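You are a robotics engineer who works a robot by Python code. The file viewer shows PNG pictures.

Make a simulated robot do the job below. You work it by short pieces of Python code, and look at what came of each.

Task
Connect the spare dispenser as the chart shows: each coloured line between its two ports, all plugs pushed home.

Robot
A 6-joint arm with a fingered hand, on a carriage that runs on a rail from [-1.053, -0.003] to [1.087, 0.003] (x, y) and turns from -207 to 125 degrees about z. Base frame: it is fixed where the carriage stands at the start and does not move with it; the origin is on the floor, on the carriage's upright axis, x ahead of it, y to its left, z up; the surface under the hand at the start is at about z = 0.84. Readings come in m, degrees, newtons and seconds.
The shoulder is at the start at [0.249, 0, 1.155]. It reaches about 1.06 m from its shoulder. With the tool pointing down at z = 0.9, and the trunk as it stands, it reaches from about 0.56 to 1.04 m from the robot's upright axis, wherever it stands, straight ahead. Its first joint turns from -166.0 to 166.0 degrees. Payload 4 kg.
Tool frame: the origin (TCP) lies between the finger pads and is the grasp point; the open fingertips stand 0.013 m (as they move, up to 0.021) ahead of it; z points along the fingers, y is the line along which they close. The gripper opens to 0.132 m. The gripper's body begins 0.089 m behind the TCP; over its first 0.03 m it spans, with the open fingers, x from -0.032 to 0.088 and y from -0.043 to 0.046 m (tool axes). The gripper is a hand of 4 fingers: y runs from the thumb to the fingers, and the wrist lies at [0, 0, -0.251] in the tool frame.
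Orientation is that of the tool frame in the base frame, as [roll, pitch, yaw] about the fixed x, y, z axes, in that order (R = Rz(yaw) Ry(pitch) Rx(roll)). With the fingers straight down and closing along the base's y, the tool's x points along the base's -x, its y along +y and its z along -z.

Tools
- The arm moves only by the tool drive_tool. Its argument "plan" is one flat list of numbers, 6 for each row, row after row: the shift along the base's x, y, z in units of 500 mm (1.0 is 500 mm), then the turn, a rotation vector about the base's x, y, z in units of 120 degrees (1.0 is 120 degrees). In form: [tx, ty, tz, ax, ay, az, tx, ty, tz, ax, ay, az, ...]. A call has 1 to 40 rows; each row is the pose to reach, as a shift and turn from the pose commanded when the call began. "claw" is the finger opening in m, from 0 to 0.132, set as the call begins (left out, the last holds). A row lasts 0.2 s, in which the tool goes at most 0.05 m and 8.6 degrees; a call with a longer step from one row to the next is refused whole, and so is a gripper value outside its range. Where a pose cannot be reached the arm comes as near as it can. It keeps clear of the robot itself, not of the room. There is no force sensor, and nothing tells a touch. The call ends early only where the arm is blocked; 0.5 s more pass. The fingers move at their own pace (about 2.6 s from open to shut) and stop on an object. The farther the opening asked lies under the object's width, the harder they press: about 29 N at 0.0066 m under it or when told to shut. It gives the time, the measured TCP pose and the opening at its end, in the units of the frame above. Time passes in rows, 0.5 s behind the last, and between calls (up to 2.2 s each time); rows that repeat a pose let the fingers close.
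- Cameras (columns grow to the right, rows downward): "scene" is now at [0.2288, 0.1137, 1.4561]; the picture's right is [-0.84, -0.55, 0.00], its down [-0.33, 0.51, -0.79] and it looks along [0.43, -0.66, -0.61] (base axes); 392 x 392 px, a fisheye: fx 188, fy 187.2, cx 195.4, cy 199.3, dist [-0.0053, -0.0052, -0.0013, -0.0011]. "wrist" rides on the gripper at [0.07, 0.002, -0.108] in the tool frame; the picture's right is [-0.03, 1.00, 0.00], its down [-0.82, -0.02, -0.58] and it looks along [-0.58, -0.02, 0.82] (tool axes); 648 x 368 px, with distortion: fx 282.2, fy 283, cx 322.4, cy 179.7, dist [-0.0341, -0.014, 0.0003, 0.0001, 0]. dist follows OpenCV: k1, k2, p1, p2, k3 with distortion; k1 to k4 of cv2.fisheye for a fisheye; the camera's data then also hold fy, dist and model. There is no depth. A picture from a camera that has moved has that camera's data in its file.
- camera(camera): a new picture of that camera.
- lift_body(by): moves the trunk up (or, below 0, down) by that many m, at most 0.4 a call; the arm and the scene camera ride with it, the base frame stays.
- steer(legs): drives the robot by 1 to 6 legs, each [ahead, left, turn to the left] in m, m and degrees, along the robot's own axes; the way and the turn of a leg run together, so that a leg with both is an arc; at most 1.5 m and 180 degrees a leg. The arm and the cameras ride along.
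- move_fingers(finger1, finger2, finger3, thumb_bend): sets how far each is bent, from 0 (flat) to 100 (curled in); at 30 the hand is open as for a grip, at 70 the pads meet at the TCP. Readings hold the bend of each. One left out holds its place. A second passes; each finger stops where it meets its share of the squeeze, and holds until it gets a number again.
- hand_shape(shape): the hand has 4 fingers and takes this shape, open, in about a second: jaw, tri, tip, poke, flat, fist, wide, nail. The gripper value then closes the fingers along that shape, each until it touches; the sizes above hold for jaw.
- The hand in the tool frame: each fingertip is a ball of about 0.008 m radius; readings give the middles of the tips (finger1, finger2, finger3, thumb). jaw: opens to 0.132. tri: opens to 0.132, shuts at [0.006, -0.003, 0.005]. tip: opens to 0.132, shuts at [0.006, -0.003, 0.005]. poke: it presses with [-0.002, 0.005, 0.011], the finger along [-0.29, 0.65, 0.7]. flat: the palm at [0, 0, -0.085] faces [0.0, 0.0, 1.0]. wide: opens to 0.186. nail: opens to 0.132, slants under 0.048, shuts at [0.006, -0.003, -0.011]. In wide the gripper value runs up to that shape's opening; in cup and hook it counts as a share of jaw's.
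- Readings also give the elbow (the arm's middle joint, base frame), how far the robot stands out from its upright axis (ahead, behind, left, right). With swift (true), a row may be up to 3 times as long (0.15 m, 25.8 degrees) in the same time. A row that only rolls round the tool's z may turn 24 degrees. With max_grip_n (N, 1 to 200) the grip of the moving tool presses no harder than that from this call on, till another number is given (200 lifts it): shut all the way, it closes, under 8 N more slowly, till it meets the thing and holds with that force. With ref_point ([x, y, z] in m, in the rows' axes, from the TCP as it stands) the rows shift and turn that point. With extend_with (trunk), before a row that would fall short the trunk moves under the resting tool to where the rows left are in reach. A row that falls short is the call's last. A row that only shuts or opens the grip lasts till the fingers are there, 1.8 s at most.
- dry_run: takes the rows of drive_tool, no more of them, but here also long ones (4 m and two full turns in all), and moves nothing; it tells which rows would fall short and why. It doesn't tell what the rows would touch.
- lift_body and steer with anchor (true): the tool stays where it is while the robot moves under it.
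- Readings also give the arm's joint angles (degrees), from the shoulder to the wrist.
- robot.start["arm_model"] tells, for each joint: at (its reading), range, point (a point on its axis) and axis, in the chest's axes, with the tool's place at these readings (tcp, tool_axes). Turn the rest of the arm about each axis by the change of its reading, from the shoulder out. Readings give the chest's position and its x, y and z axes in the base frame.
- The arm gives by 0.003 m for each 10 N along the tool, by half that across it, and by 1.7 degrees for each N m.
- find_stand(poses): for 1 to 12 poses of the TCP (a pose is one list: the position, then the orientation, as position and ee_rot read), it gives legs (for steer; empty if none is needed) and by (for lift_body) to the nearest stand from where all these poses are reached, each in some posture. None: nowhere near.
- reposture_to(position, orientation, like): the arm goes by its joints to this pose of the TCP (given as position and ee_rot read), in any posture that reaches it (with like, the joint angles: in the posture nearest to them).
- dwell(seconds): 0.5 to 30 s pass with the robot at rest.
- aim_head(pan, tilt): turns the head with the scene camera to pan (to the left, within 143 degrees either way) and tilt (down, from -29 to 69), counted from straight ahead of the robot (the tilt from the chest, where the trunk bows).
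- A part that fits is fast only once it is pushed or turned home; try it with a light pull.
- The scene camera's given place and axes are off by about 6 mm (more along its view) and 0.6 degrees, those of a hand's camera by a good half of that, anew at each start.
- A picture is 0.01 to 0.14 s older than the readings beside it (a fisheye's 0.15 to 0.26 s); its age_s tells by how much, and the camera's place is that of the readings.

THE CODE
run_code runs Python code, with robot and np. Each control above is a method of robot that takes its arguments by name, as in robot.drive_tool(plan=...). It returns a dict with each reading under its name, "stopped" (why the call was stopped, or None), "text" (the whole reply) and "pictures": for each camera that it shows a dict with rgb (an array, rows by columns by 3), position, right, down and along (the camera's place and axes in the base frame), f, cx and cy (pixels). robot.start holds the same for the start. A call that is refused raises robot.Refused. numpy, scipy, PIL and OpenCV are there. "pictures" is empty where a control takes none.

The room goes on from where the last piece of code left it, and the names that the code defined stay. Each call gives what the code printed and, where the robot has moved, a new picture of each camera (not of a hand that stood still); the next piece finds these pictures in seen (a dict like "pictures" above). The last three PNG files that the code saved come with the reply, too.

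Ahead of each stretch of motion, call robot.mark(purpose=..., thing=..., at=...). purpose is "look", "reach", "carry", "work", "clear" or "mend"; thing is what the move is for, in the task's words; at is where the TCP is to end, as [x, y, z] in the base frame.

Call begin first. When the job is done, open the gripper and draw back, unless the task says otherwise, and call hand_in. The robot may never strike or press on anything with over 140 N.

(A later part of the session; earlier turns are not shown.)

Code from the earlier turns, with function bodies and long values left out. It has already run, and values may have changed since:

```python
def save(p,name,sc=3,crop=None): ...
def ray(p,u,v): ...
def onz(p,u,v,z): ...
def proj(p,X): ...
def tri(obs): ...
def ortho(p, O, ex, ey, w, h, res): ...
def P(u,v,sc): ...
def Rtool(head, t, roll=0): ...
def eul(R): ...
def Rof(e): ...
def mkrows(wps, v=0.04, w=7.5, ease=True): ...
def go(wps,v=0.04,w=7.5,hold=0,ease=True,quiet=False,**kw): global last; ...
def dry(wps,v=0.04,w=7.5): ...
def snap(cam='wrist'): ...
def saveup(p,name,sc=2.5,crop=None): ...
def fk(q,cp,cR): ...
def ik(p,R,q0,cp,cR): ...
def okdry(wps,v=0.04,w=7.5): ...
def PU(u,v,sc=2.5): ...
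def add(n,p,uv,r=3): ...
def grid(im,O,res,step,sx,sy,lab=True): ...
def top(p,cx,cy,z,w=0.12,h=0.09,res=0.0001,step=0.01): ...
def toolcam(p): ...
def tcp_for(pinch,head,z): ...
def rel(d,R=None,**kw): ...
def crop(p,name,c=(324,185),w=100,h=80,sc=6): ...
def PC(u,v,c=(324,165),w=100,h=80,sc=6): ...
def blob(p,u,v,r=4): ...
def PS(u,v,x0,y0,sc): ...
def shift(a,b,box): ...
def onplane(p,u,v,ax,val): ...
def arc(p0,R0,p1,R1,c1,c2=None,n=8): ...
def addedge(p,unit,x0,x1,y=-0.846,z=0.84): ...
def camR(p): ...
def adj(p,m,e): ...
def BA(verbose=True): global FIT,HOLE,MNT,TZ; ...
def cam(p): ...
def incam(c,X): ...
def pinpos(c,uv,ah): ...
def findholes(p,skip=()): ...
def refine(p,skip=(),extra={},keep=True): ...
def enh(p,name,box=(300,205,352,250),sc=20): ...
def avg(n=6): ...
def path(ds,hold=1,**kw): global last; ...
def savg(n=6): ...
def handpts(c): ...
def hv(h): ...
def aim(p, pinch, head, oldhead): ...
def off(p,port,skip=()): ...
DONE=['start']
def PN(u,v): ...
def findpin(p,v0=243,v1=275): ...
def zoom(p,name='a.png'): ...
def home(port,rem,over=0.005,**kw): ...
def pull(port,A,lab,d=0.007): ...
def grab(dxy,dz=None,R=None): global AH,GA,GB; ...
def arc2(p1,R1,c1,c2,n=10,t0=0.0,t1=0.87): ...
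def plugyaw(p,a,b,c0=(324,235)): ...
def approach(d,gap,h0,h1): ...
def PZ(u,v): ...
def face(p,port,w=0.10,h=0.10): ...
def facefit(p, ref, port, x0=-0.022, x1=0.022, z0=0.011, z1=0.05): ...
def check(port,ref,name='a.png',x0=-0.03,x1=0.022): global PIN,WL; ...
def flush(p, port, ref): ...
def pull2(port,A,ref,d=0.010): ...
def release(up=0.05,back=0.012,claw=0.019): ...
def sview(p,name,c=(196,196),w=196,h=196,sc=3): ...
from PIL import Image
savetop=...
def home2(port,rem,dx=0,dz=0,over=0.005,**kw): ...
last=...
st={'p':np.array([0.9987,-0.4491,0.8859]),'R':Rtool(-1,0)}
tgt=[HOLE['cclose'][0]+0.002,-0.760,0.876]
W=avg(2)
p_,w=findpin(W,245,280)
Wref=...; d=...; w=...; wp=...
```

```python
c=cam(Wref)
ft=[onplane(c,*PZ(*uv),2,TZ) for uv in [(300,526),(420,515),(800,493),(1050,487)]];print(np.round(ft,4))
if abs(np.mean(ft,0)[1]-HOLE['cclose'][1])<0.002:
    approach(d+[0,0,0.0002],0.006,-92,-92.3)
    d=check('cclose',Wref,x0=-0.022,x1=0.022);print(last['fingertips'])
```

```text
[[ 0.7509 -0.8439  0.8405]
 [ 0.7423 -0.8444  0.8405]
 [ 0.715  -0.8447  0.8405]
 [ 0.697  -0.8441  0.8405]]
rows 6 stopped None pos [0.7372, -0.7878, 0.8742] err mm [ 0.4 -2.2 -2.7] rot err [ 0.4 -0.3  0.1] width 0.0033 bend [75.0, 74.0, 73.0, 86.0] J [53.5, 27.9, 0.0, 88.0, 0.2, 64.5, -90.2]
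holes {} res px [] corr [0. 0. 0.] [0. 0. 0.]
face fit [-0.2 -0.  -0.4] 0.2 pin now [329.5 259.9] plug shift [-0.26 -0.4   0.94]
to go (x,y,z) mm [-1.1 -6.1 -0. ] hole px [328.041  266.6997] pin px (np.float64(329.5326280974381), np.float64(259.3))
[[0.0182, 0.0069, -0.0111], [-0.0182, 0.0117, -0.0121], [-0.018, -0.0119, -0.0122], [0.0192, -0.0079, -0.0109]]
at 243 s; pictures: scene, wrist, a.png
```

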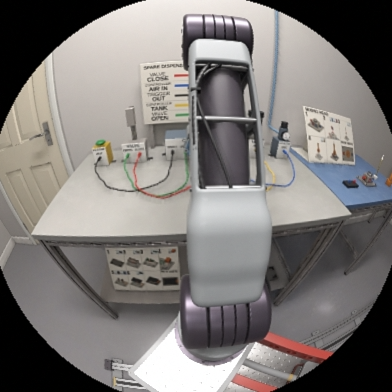

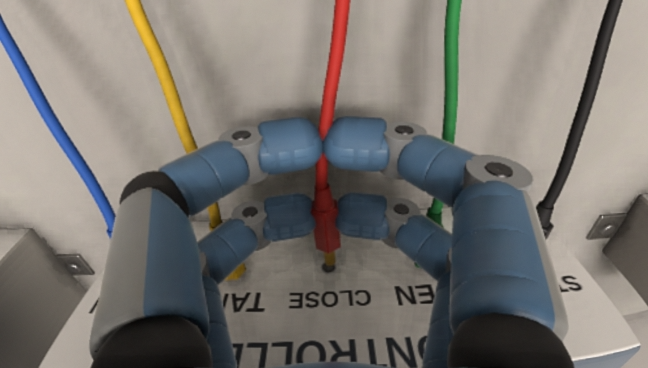

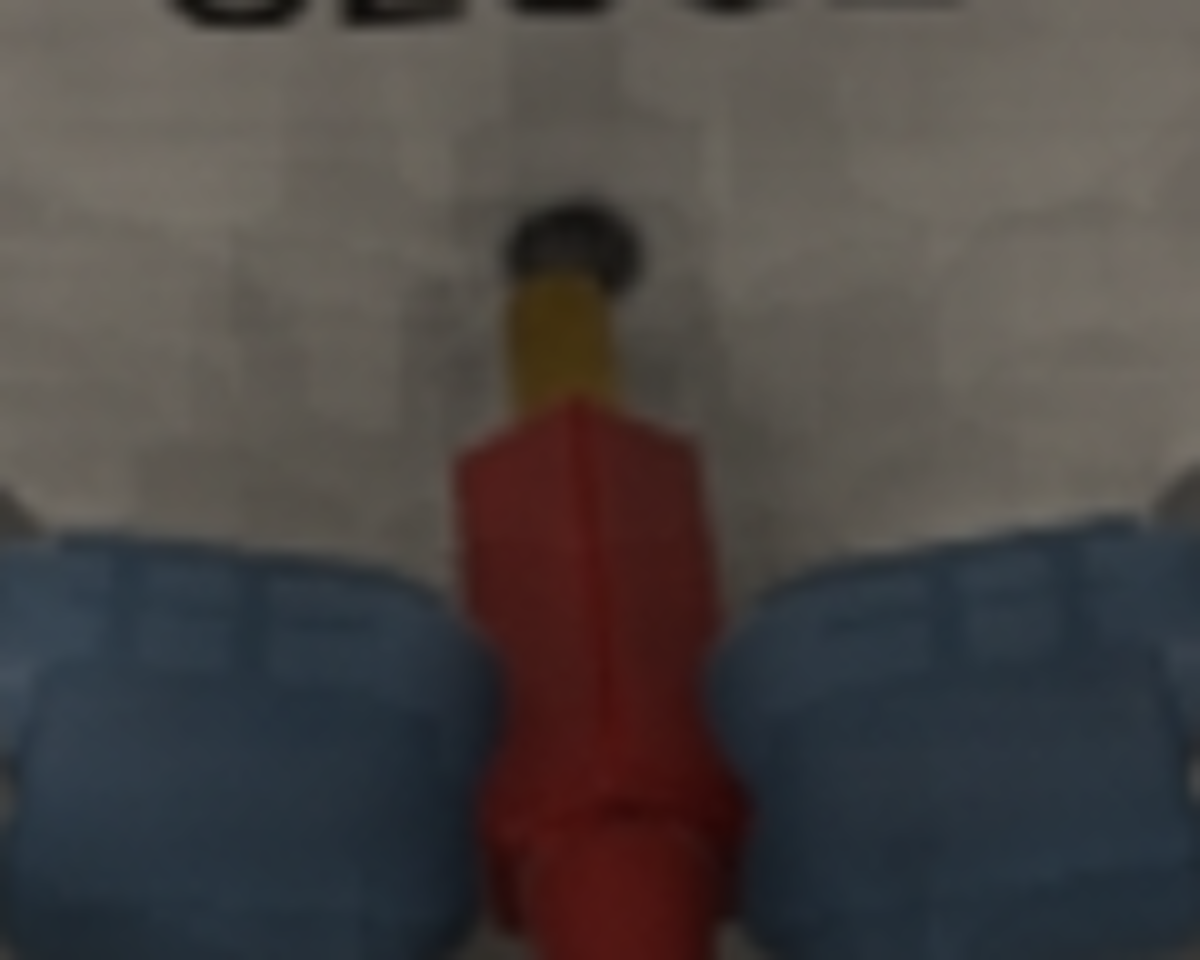

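```python
robot.mark(purpose="work",thing="push the red plug home in CONTROLLER CLOSE",at=[float(a) for a in st['p']+[0,-0.024,0]])
path([[-0.0006,-0.002,0],[-0.0008,-0.004,0]],hold=0)
d=check('cclose',Wref,x0=-0.022,x1=0.022)
if abs(d[0])<0.0008 and abs(d[2])<0.001:
    path([[d[0]*0.6,-0.002,d[2]*0.6],[d[0]*0.6,-0.004,d[2]*0.6],[d[0]*0.6,-0.006,d[2]*0.6]],hold=0)
    d=check('cclose',Wref,name='b.png',x0=-0.022,x1=0.022)
```

```text
stopped None cmd [ 0.736  -0.7896  0.8769] pos [0.735, -0.792, 0.8744] rot [179.7, -0.4, 87.8] width 0.0033 bend [75.0, 74.0, 73.0, 86.0]
holes {} res px [] corr [0. 0. 0.] [0. 0. 0.]
face fit [-1.  -1.   0.4] 0.16 pin now [329.8 260.4] plug shift [-0.16 -0.13  0.96]
to go (x,y,z) mm [ 0.1 -2.  -0.5] hole px [329.8958 260.9582] pin px (np.float64(329.5326280974381), np.float64(259.3))
stopped None cmd [ 0.7361 -0.7956  0.8766] pos [0.7358, -0.796, 0.8741] rot [-179.7, -0.5, 87.5] width 0.0033 bend [75.0, 74.0, 73.0, 86.0]
holes {} res px [] corr [0. 0. 0.] [0. 0. 0.]
face fit [-0.8  0.  -1.3] 0.19 pin now [328.8 255.2] plug shift [-0.53 -0.24  0.88]
to go (x,y,z) mm [-0.1  2.8  0.2] hole px [329.0716 256.1516] pin px (np.float64(329.5326280974381), np.float64(259.3))
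at 245 s; pictures: scene, wrist, a.png, b.png
```

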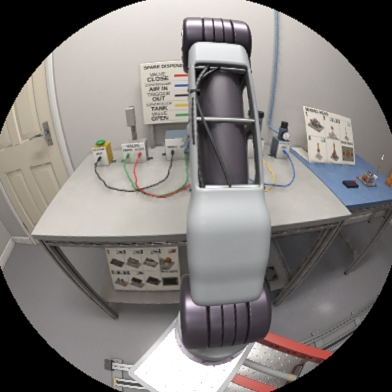

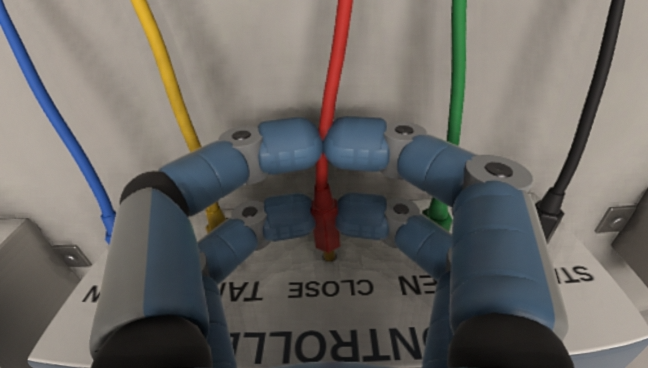

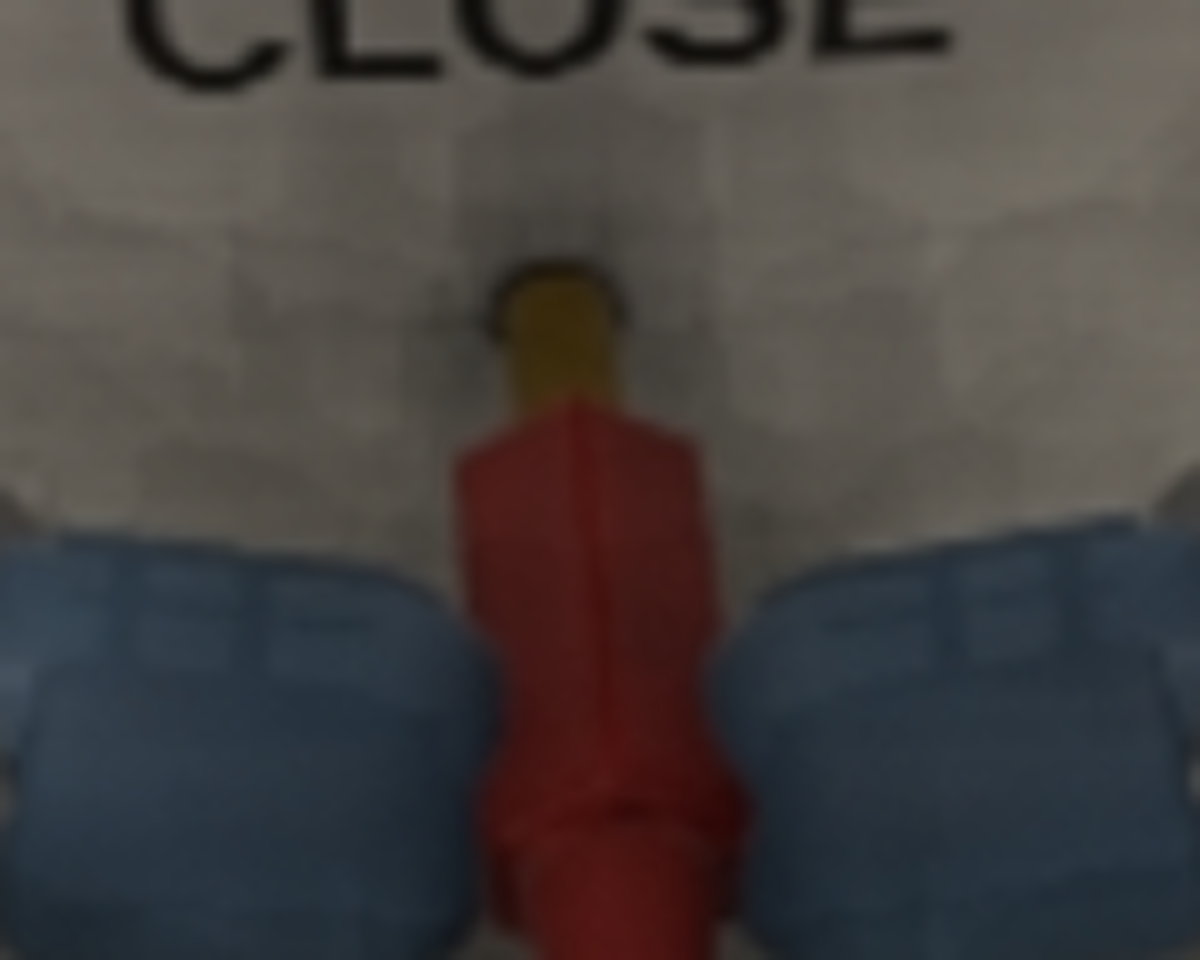

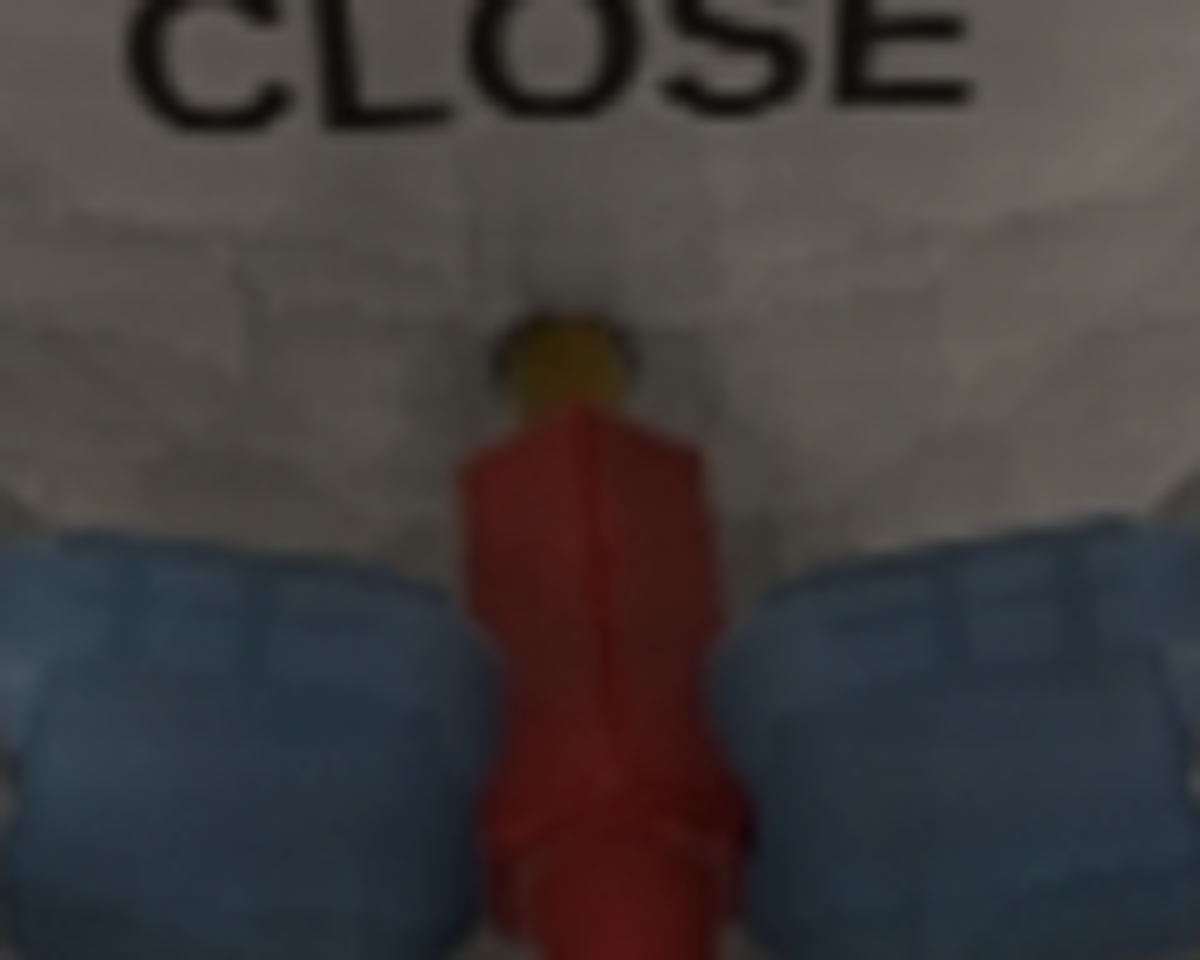

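```python
A=home2('cclose',0.0103,0.0,0.0,max_grip_n=20)
```

```text
stopped None cmd [ 0.7361 -0.8109  0.8766] pos [0.7358, -0.8072, 0.8729] rot [-179.7, -0.5, 87.7] width 0.0028 bend [75.0, 74.0, 73.0, 86.0]
holes {} res px [] corr [0. 0. 0.] [0. 0. 0.]
fit 0.21 ridge end if flush (zoom px) [np.float64(571.220849882759)] [np.float64(391.2236282489292)]
to go (x,y,z) mm [ 0.  14.1  1.1] hole px [328.1874 242.4272] pin px (np.float64(329.5326280974381), np.float64(259.3))
cmd-cam y -0.07252433501723876 flat top edge if flush 406.0151214276897 [[0.0182, 0.0069, -0.0111], [-0.0179, 0.0096, -0.0126], [-0.018, -0.0119, -0.0122], [0.0192, -0.0079, -0.0109]]
at 246 s; pictures: scene, wrist, a.png
```

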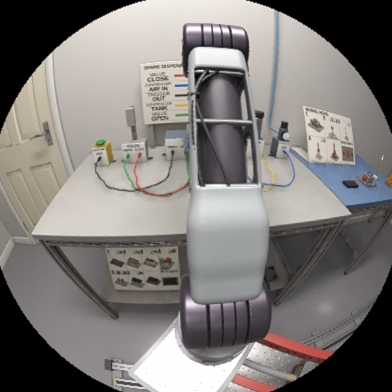

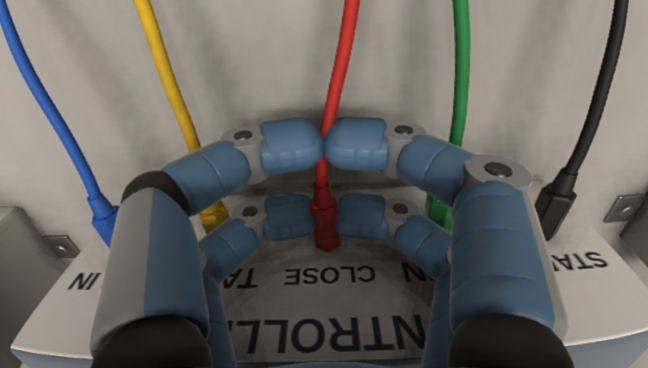

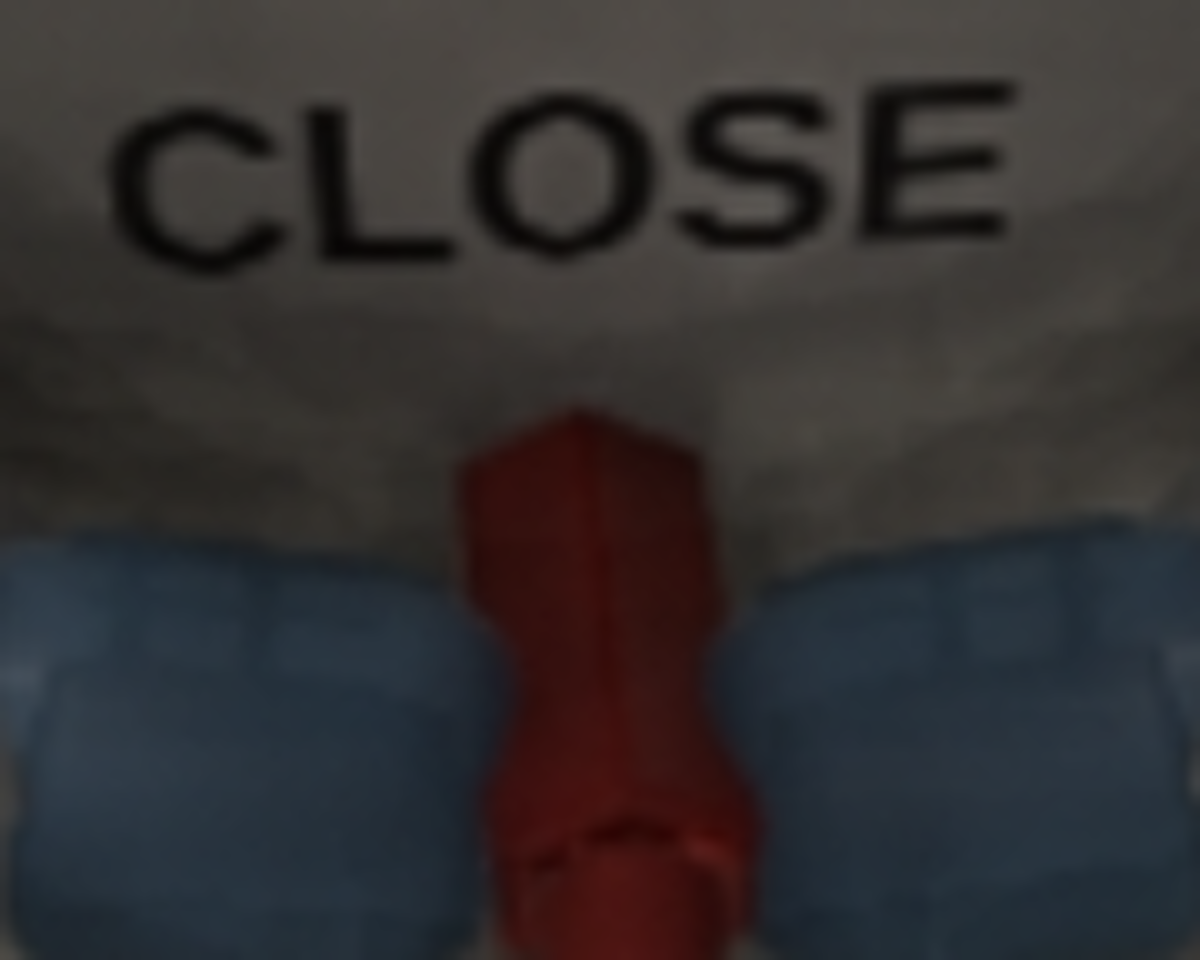

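```python
B=pull2('cclose',A,Wref)
```

```text
stopped None cmd [ 0.7361 -0.8009  0.8766] pos [0.735, -0.8037, 0.8757] rot [-179.7, -0.2, 87.8] width 0.0025 bend [75.0, 73.0, 73.0, 61.0]
holes {} res px [] corr [0. 0. 0.] [0. 0. 0.]
fit 0.18 ridge end if flush (zoom px) [np.float64(552.9587007169403)] [np.float64(388.76055168191044)]
to go (x,y,z) mm [ 0.8 11.  -1.4] hole px [329.9361 242.9135] pin px (np.float64(329.5326280974381), np.float64(259.3))
cmd-cam y -0.06560495696073121 plug [2.11 0.49 0.95] label [ 2.06 -0.27  0.93] [[0.0179, 0.0069, -0.0102], [-0.0183, 0.0115, -0.0114], [-0.0185, -0.0118, -0.0111], [0.0188, -0.0086, -0.0099]]
at 248 s; pictures: scene, wrist, b.png
```

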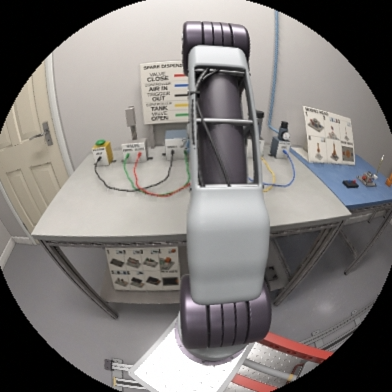

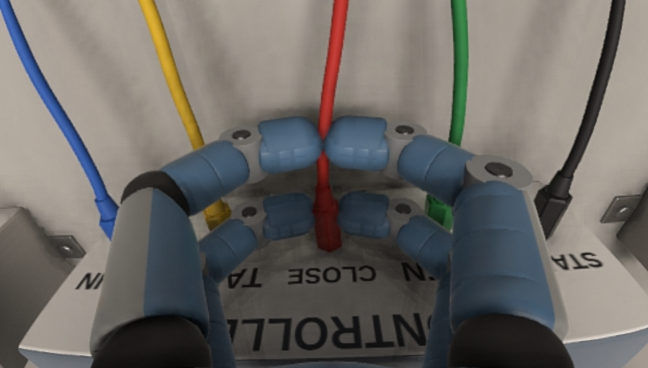

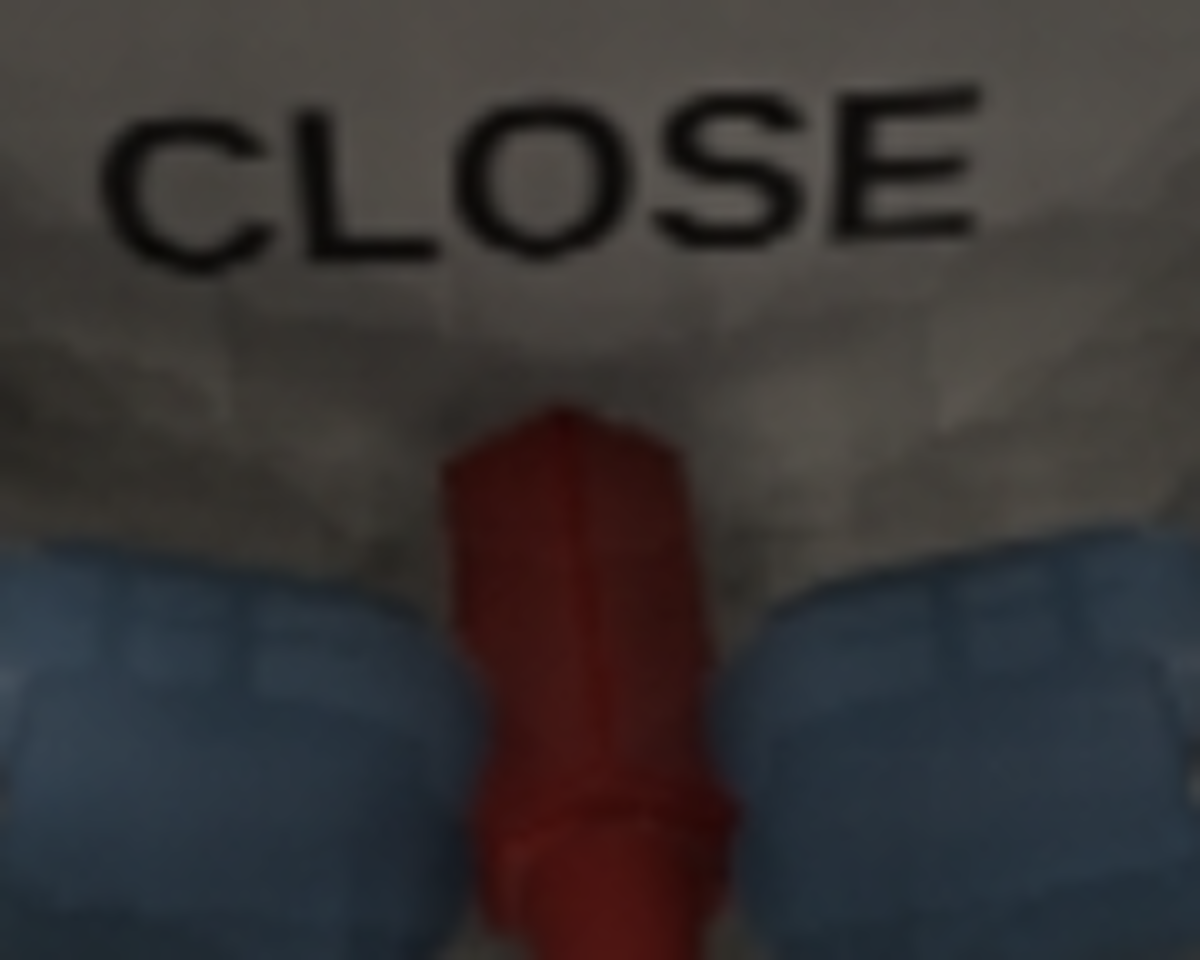

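```python
DONE.append('cclose')
CP=np.array(last['chest position']);CR=np.array(last['chest axes']).T
fin=np.array([0.745,-0.655,1.02]);print(ik(fin,Rtool(-90,0),np.array(last['joint angles']),CP,CR))
release(up=0.045,back=0.015,claw=0.019)
robot.mark(purpose="clear",thing="draw the open hand back from the dispenser",at=[float(a) for a in fin])
wp=[(st['p']+[0,0.02,0.035],st['R']),(fin,Rtool(-90,0))]
if okdry(wp):
    go(wp,v=0.03,hold=4,claw=0.132,max_grip_n=200)
    W=avg(5);saveup(W,'a.png',2.5)
    S=savg(5);sview(S,'s.png',(200,150),120,90,6)
```

```text
(array([ 52.8922,   5.4848,   0.    ,  97.3705,   0.0029,  77.1337, -91.7347]), np.float64(6.394929342692454e-05))
stopped None cmd [ 0.7361 -0.7859  0.9216] pos [0.7352, -0.7892, 0.9212] rot [-179.7, -0.3, 87.8] width 0.019 bend [70.0, 70.0, 70.0, 54.0]
rows 12 stopped None pos [0.7436, -0.6563, 1.0174] err mm [-1.4 -1.3 -2.6] rot err [ 0.2  0.3 -0.1] width 0.1316 bend [30.0, 30.0, 30.0, 30.0] J [53.1, 5.9, 0.0, 97.3, -0.3, 77.0, -91.8]
at 252 s; pictures: scene, wrist, a.png, s.png
```

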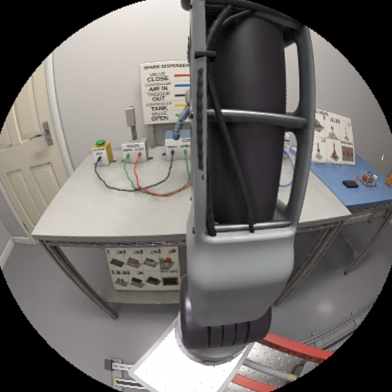

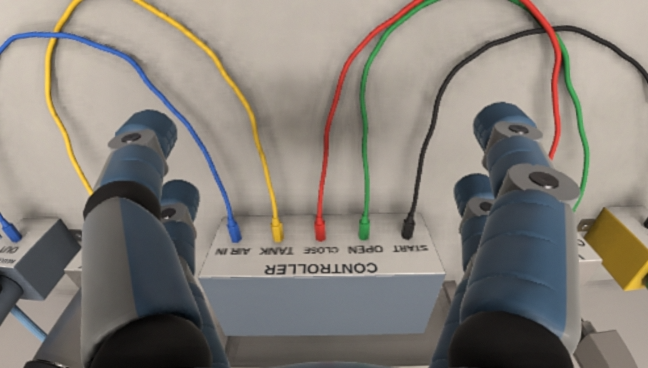

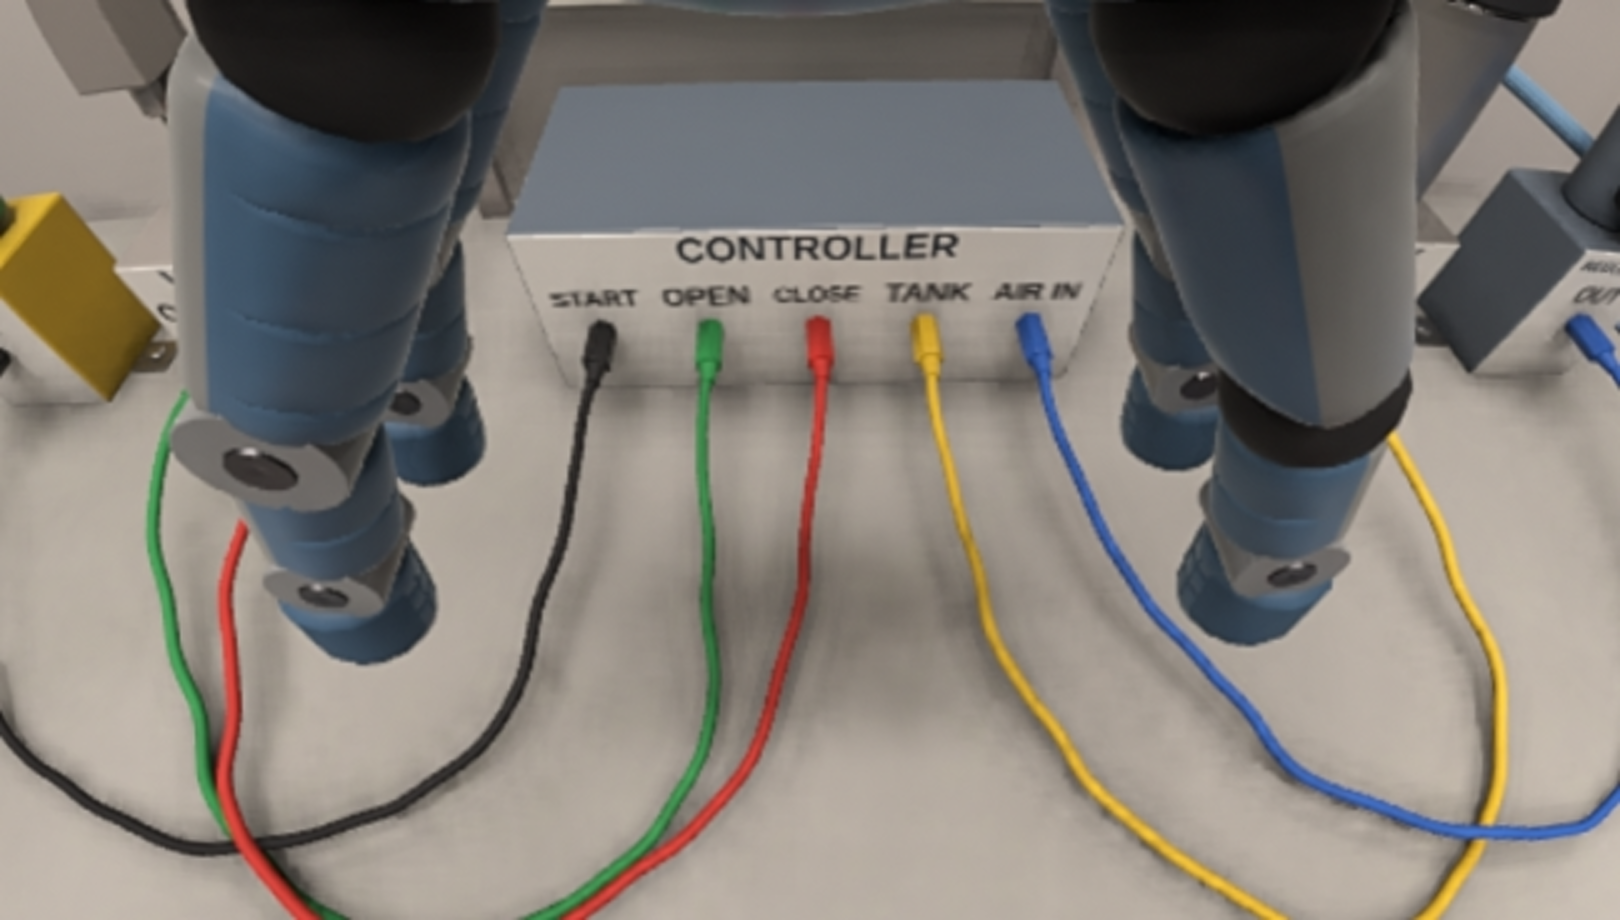

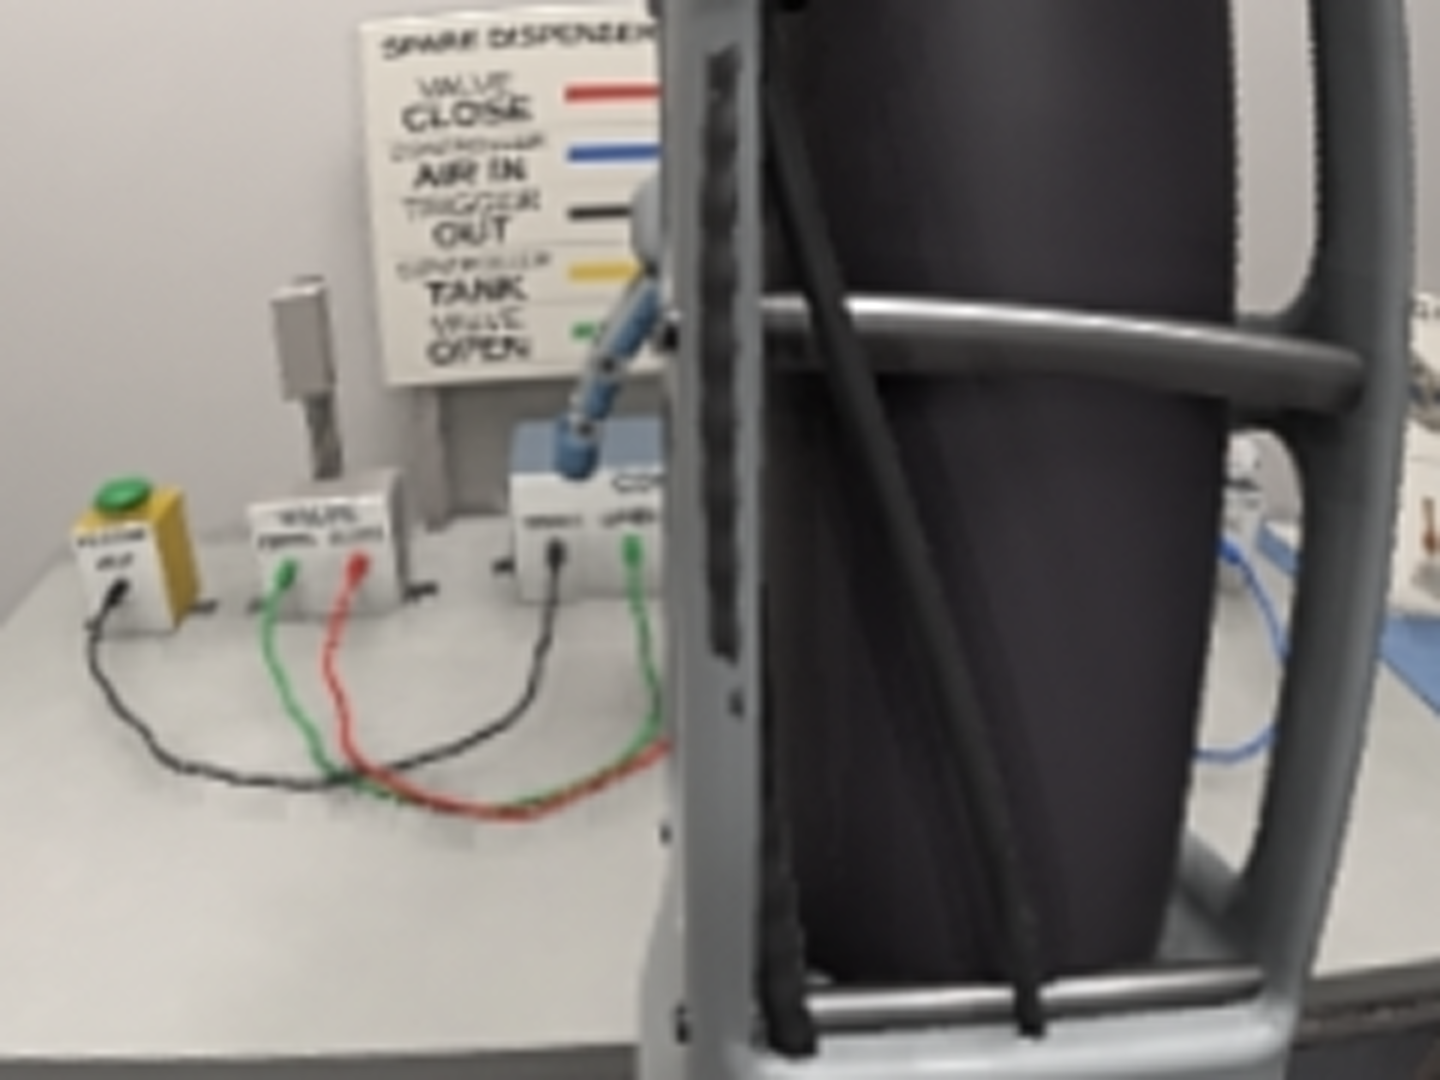

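```python
c=cam(W)
im=top(c,0.734,-0.82,0.8835+0.006,0.27,0.08,0.00018,0.01);(im if hasattr(im,'save') else Image.fromarray(im)).save('a.png')
crop(W,'b.png',(322,232),125,35,6)
```

```text
at 252 s; pictures: a.png, b.png
```

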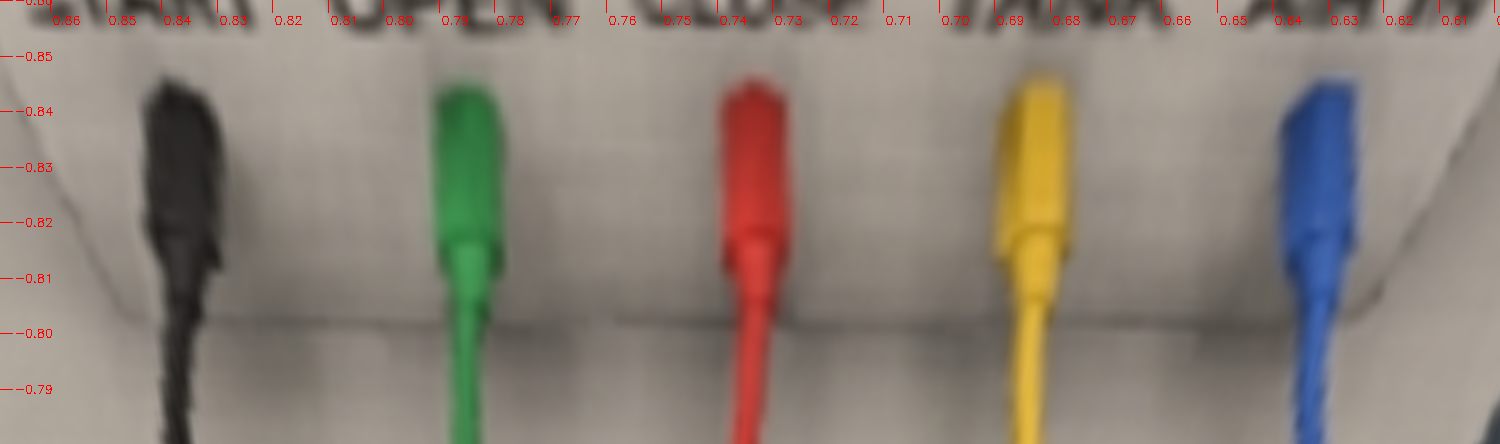

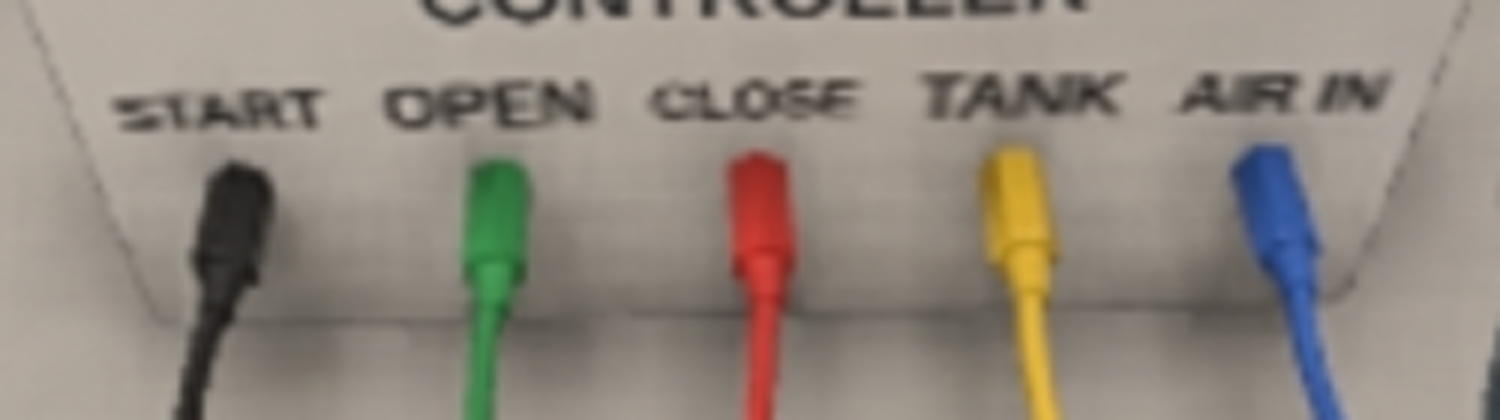

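Request:
hand_in()

```text
Handed in.
```

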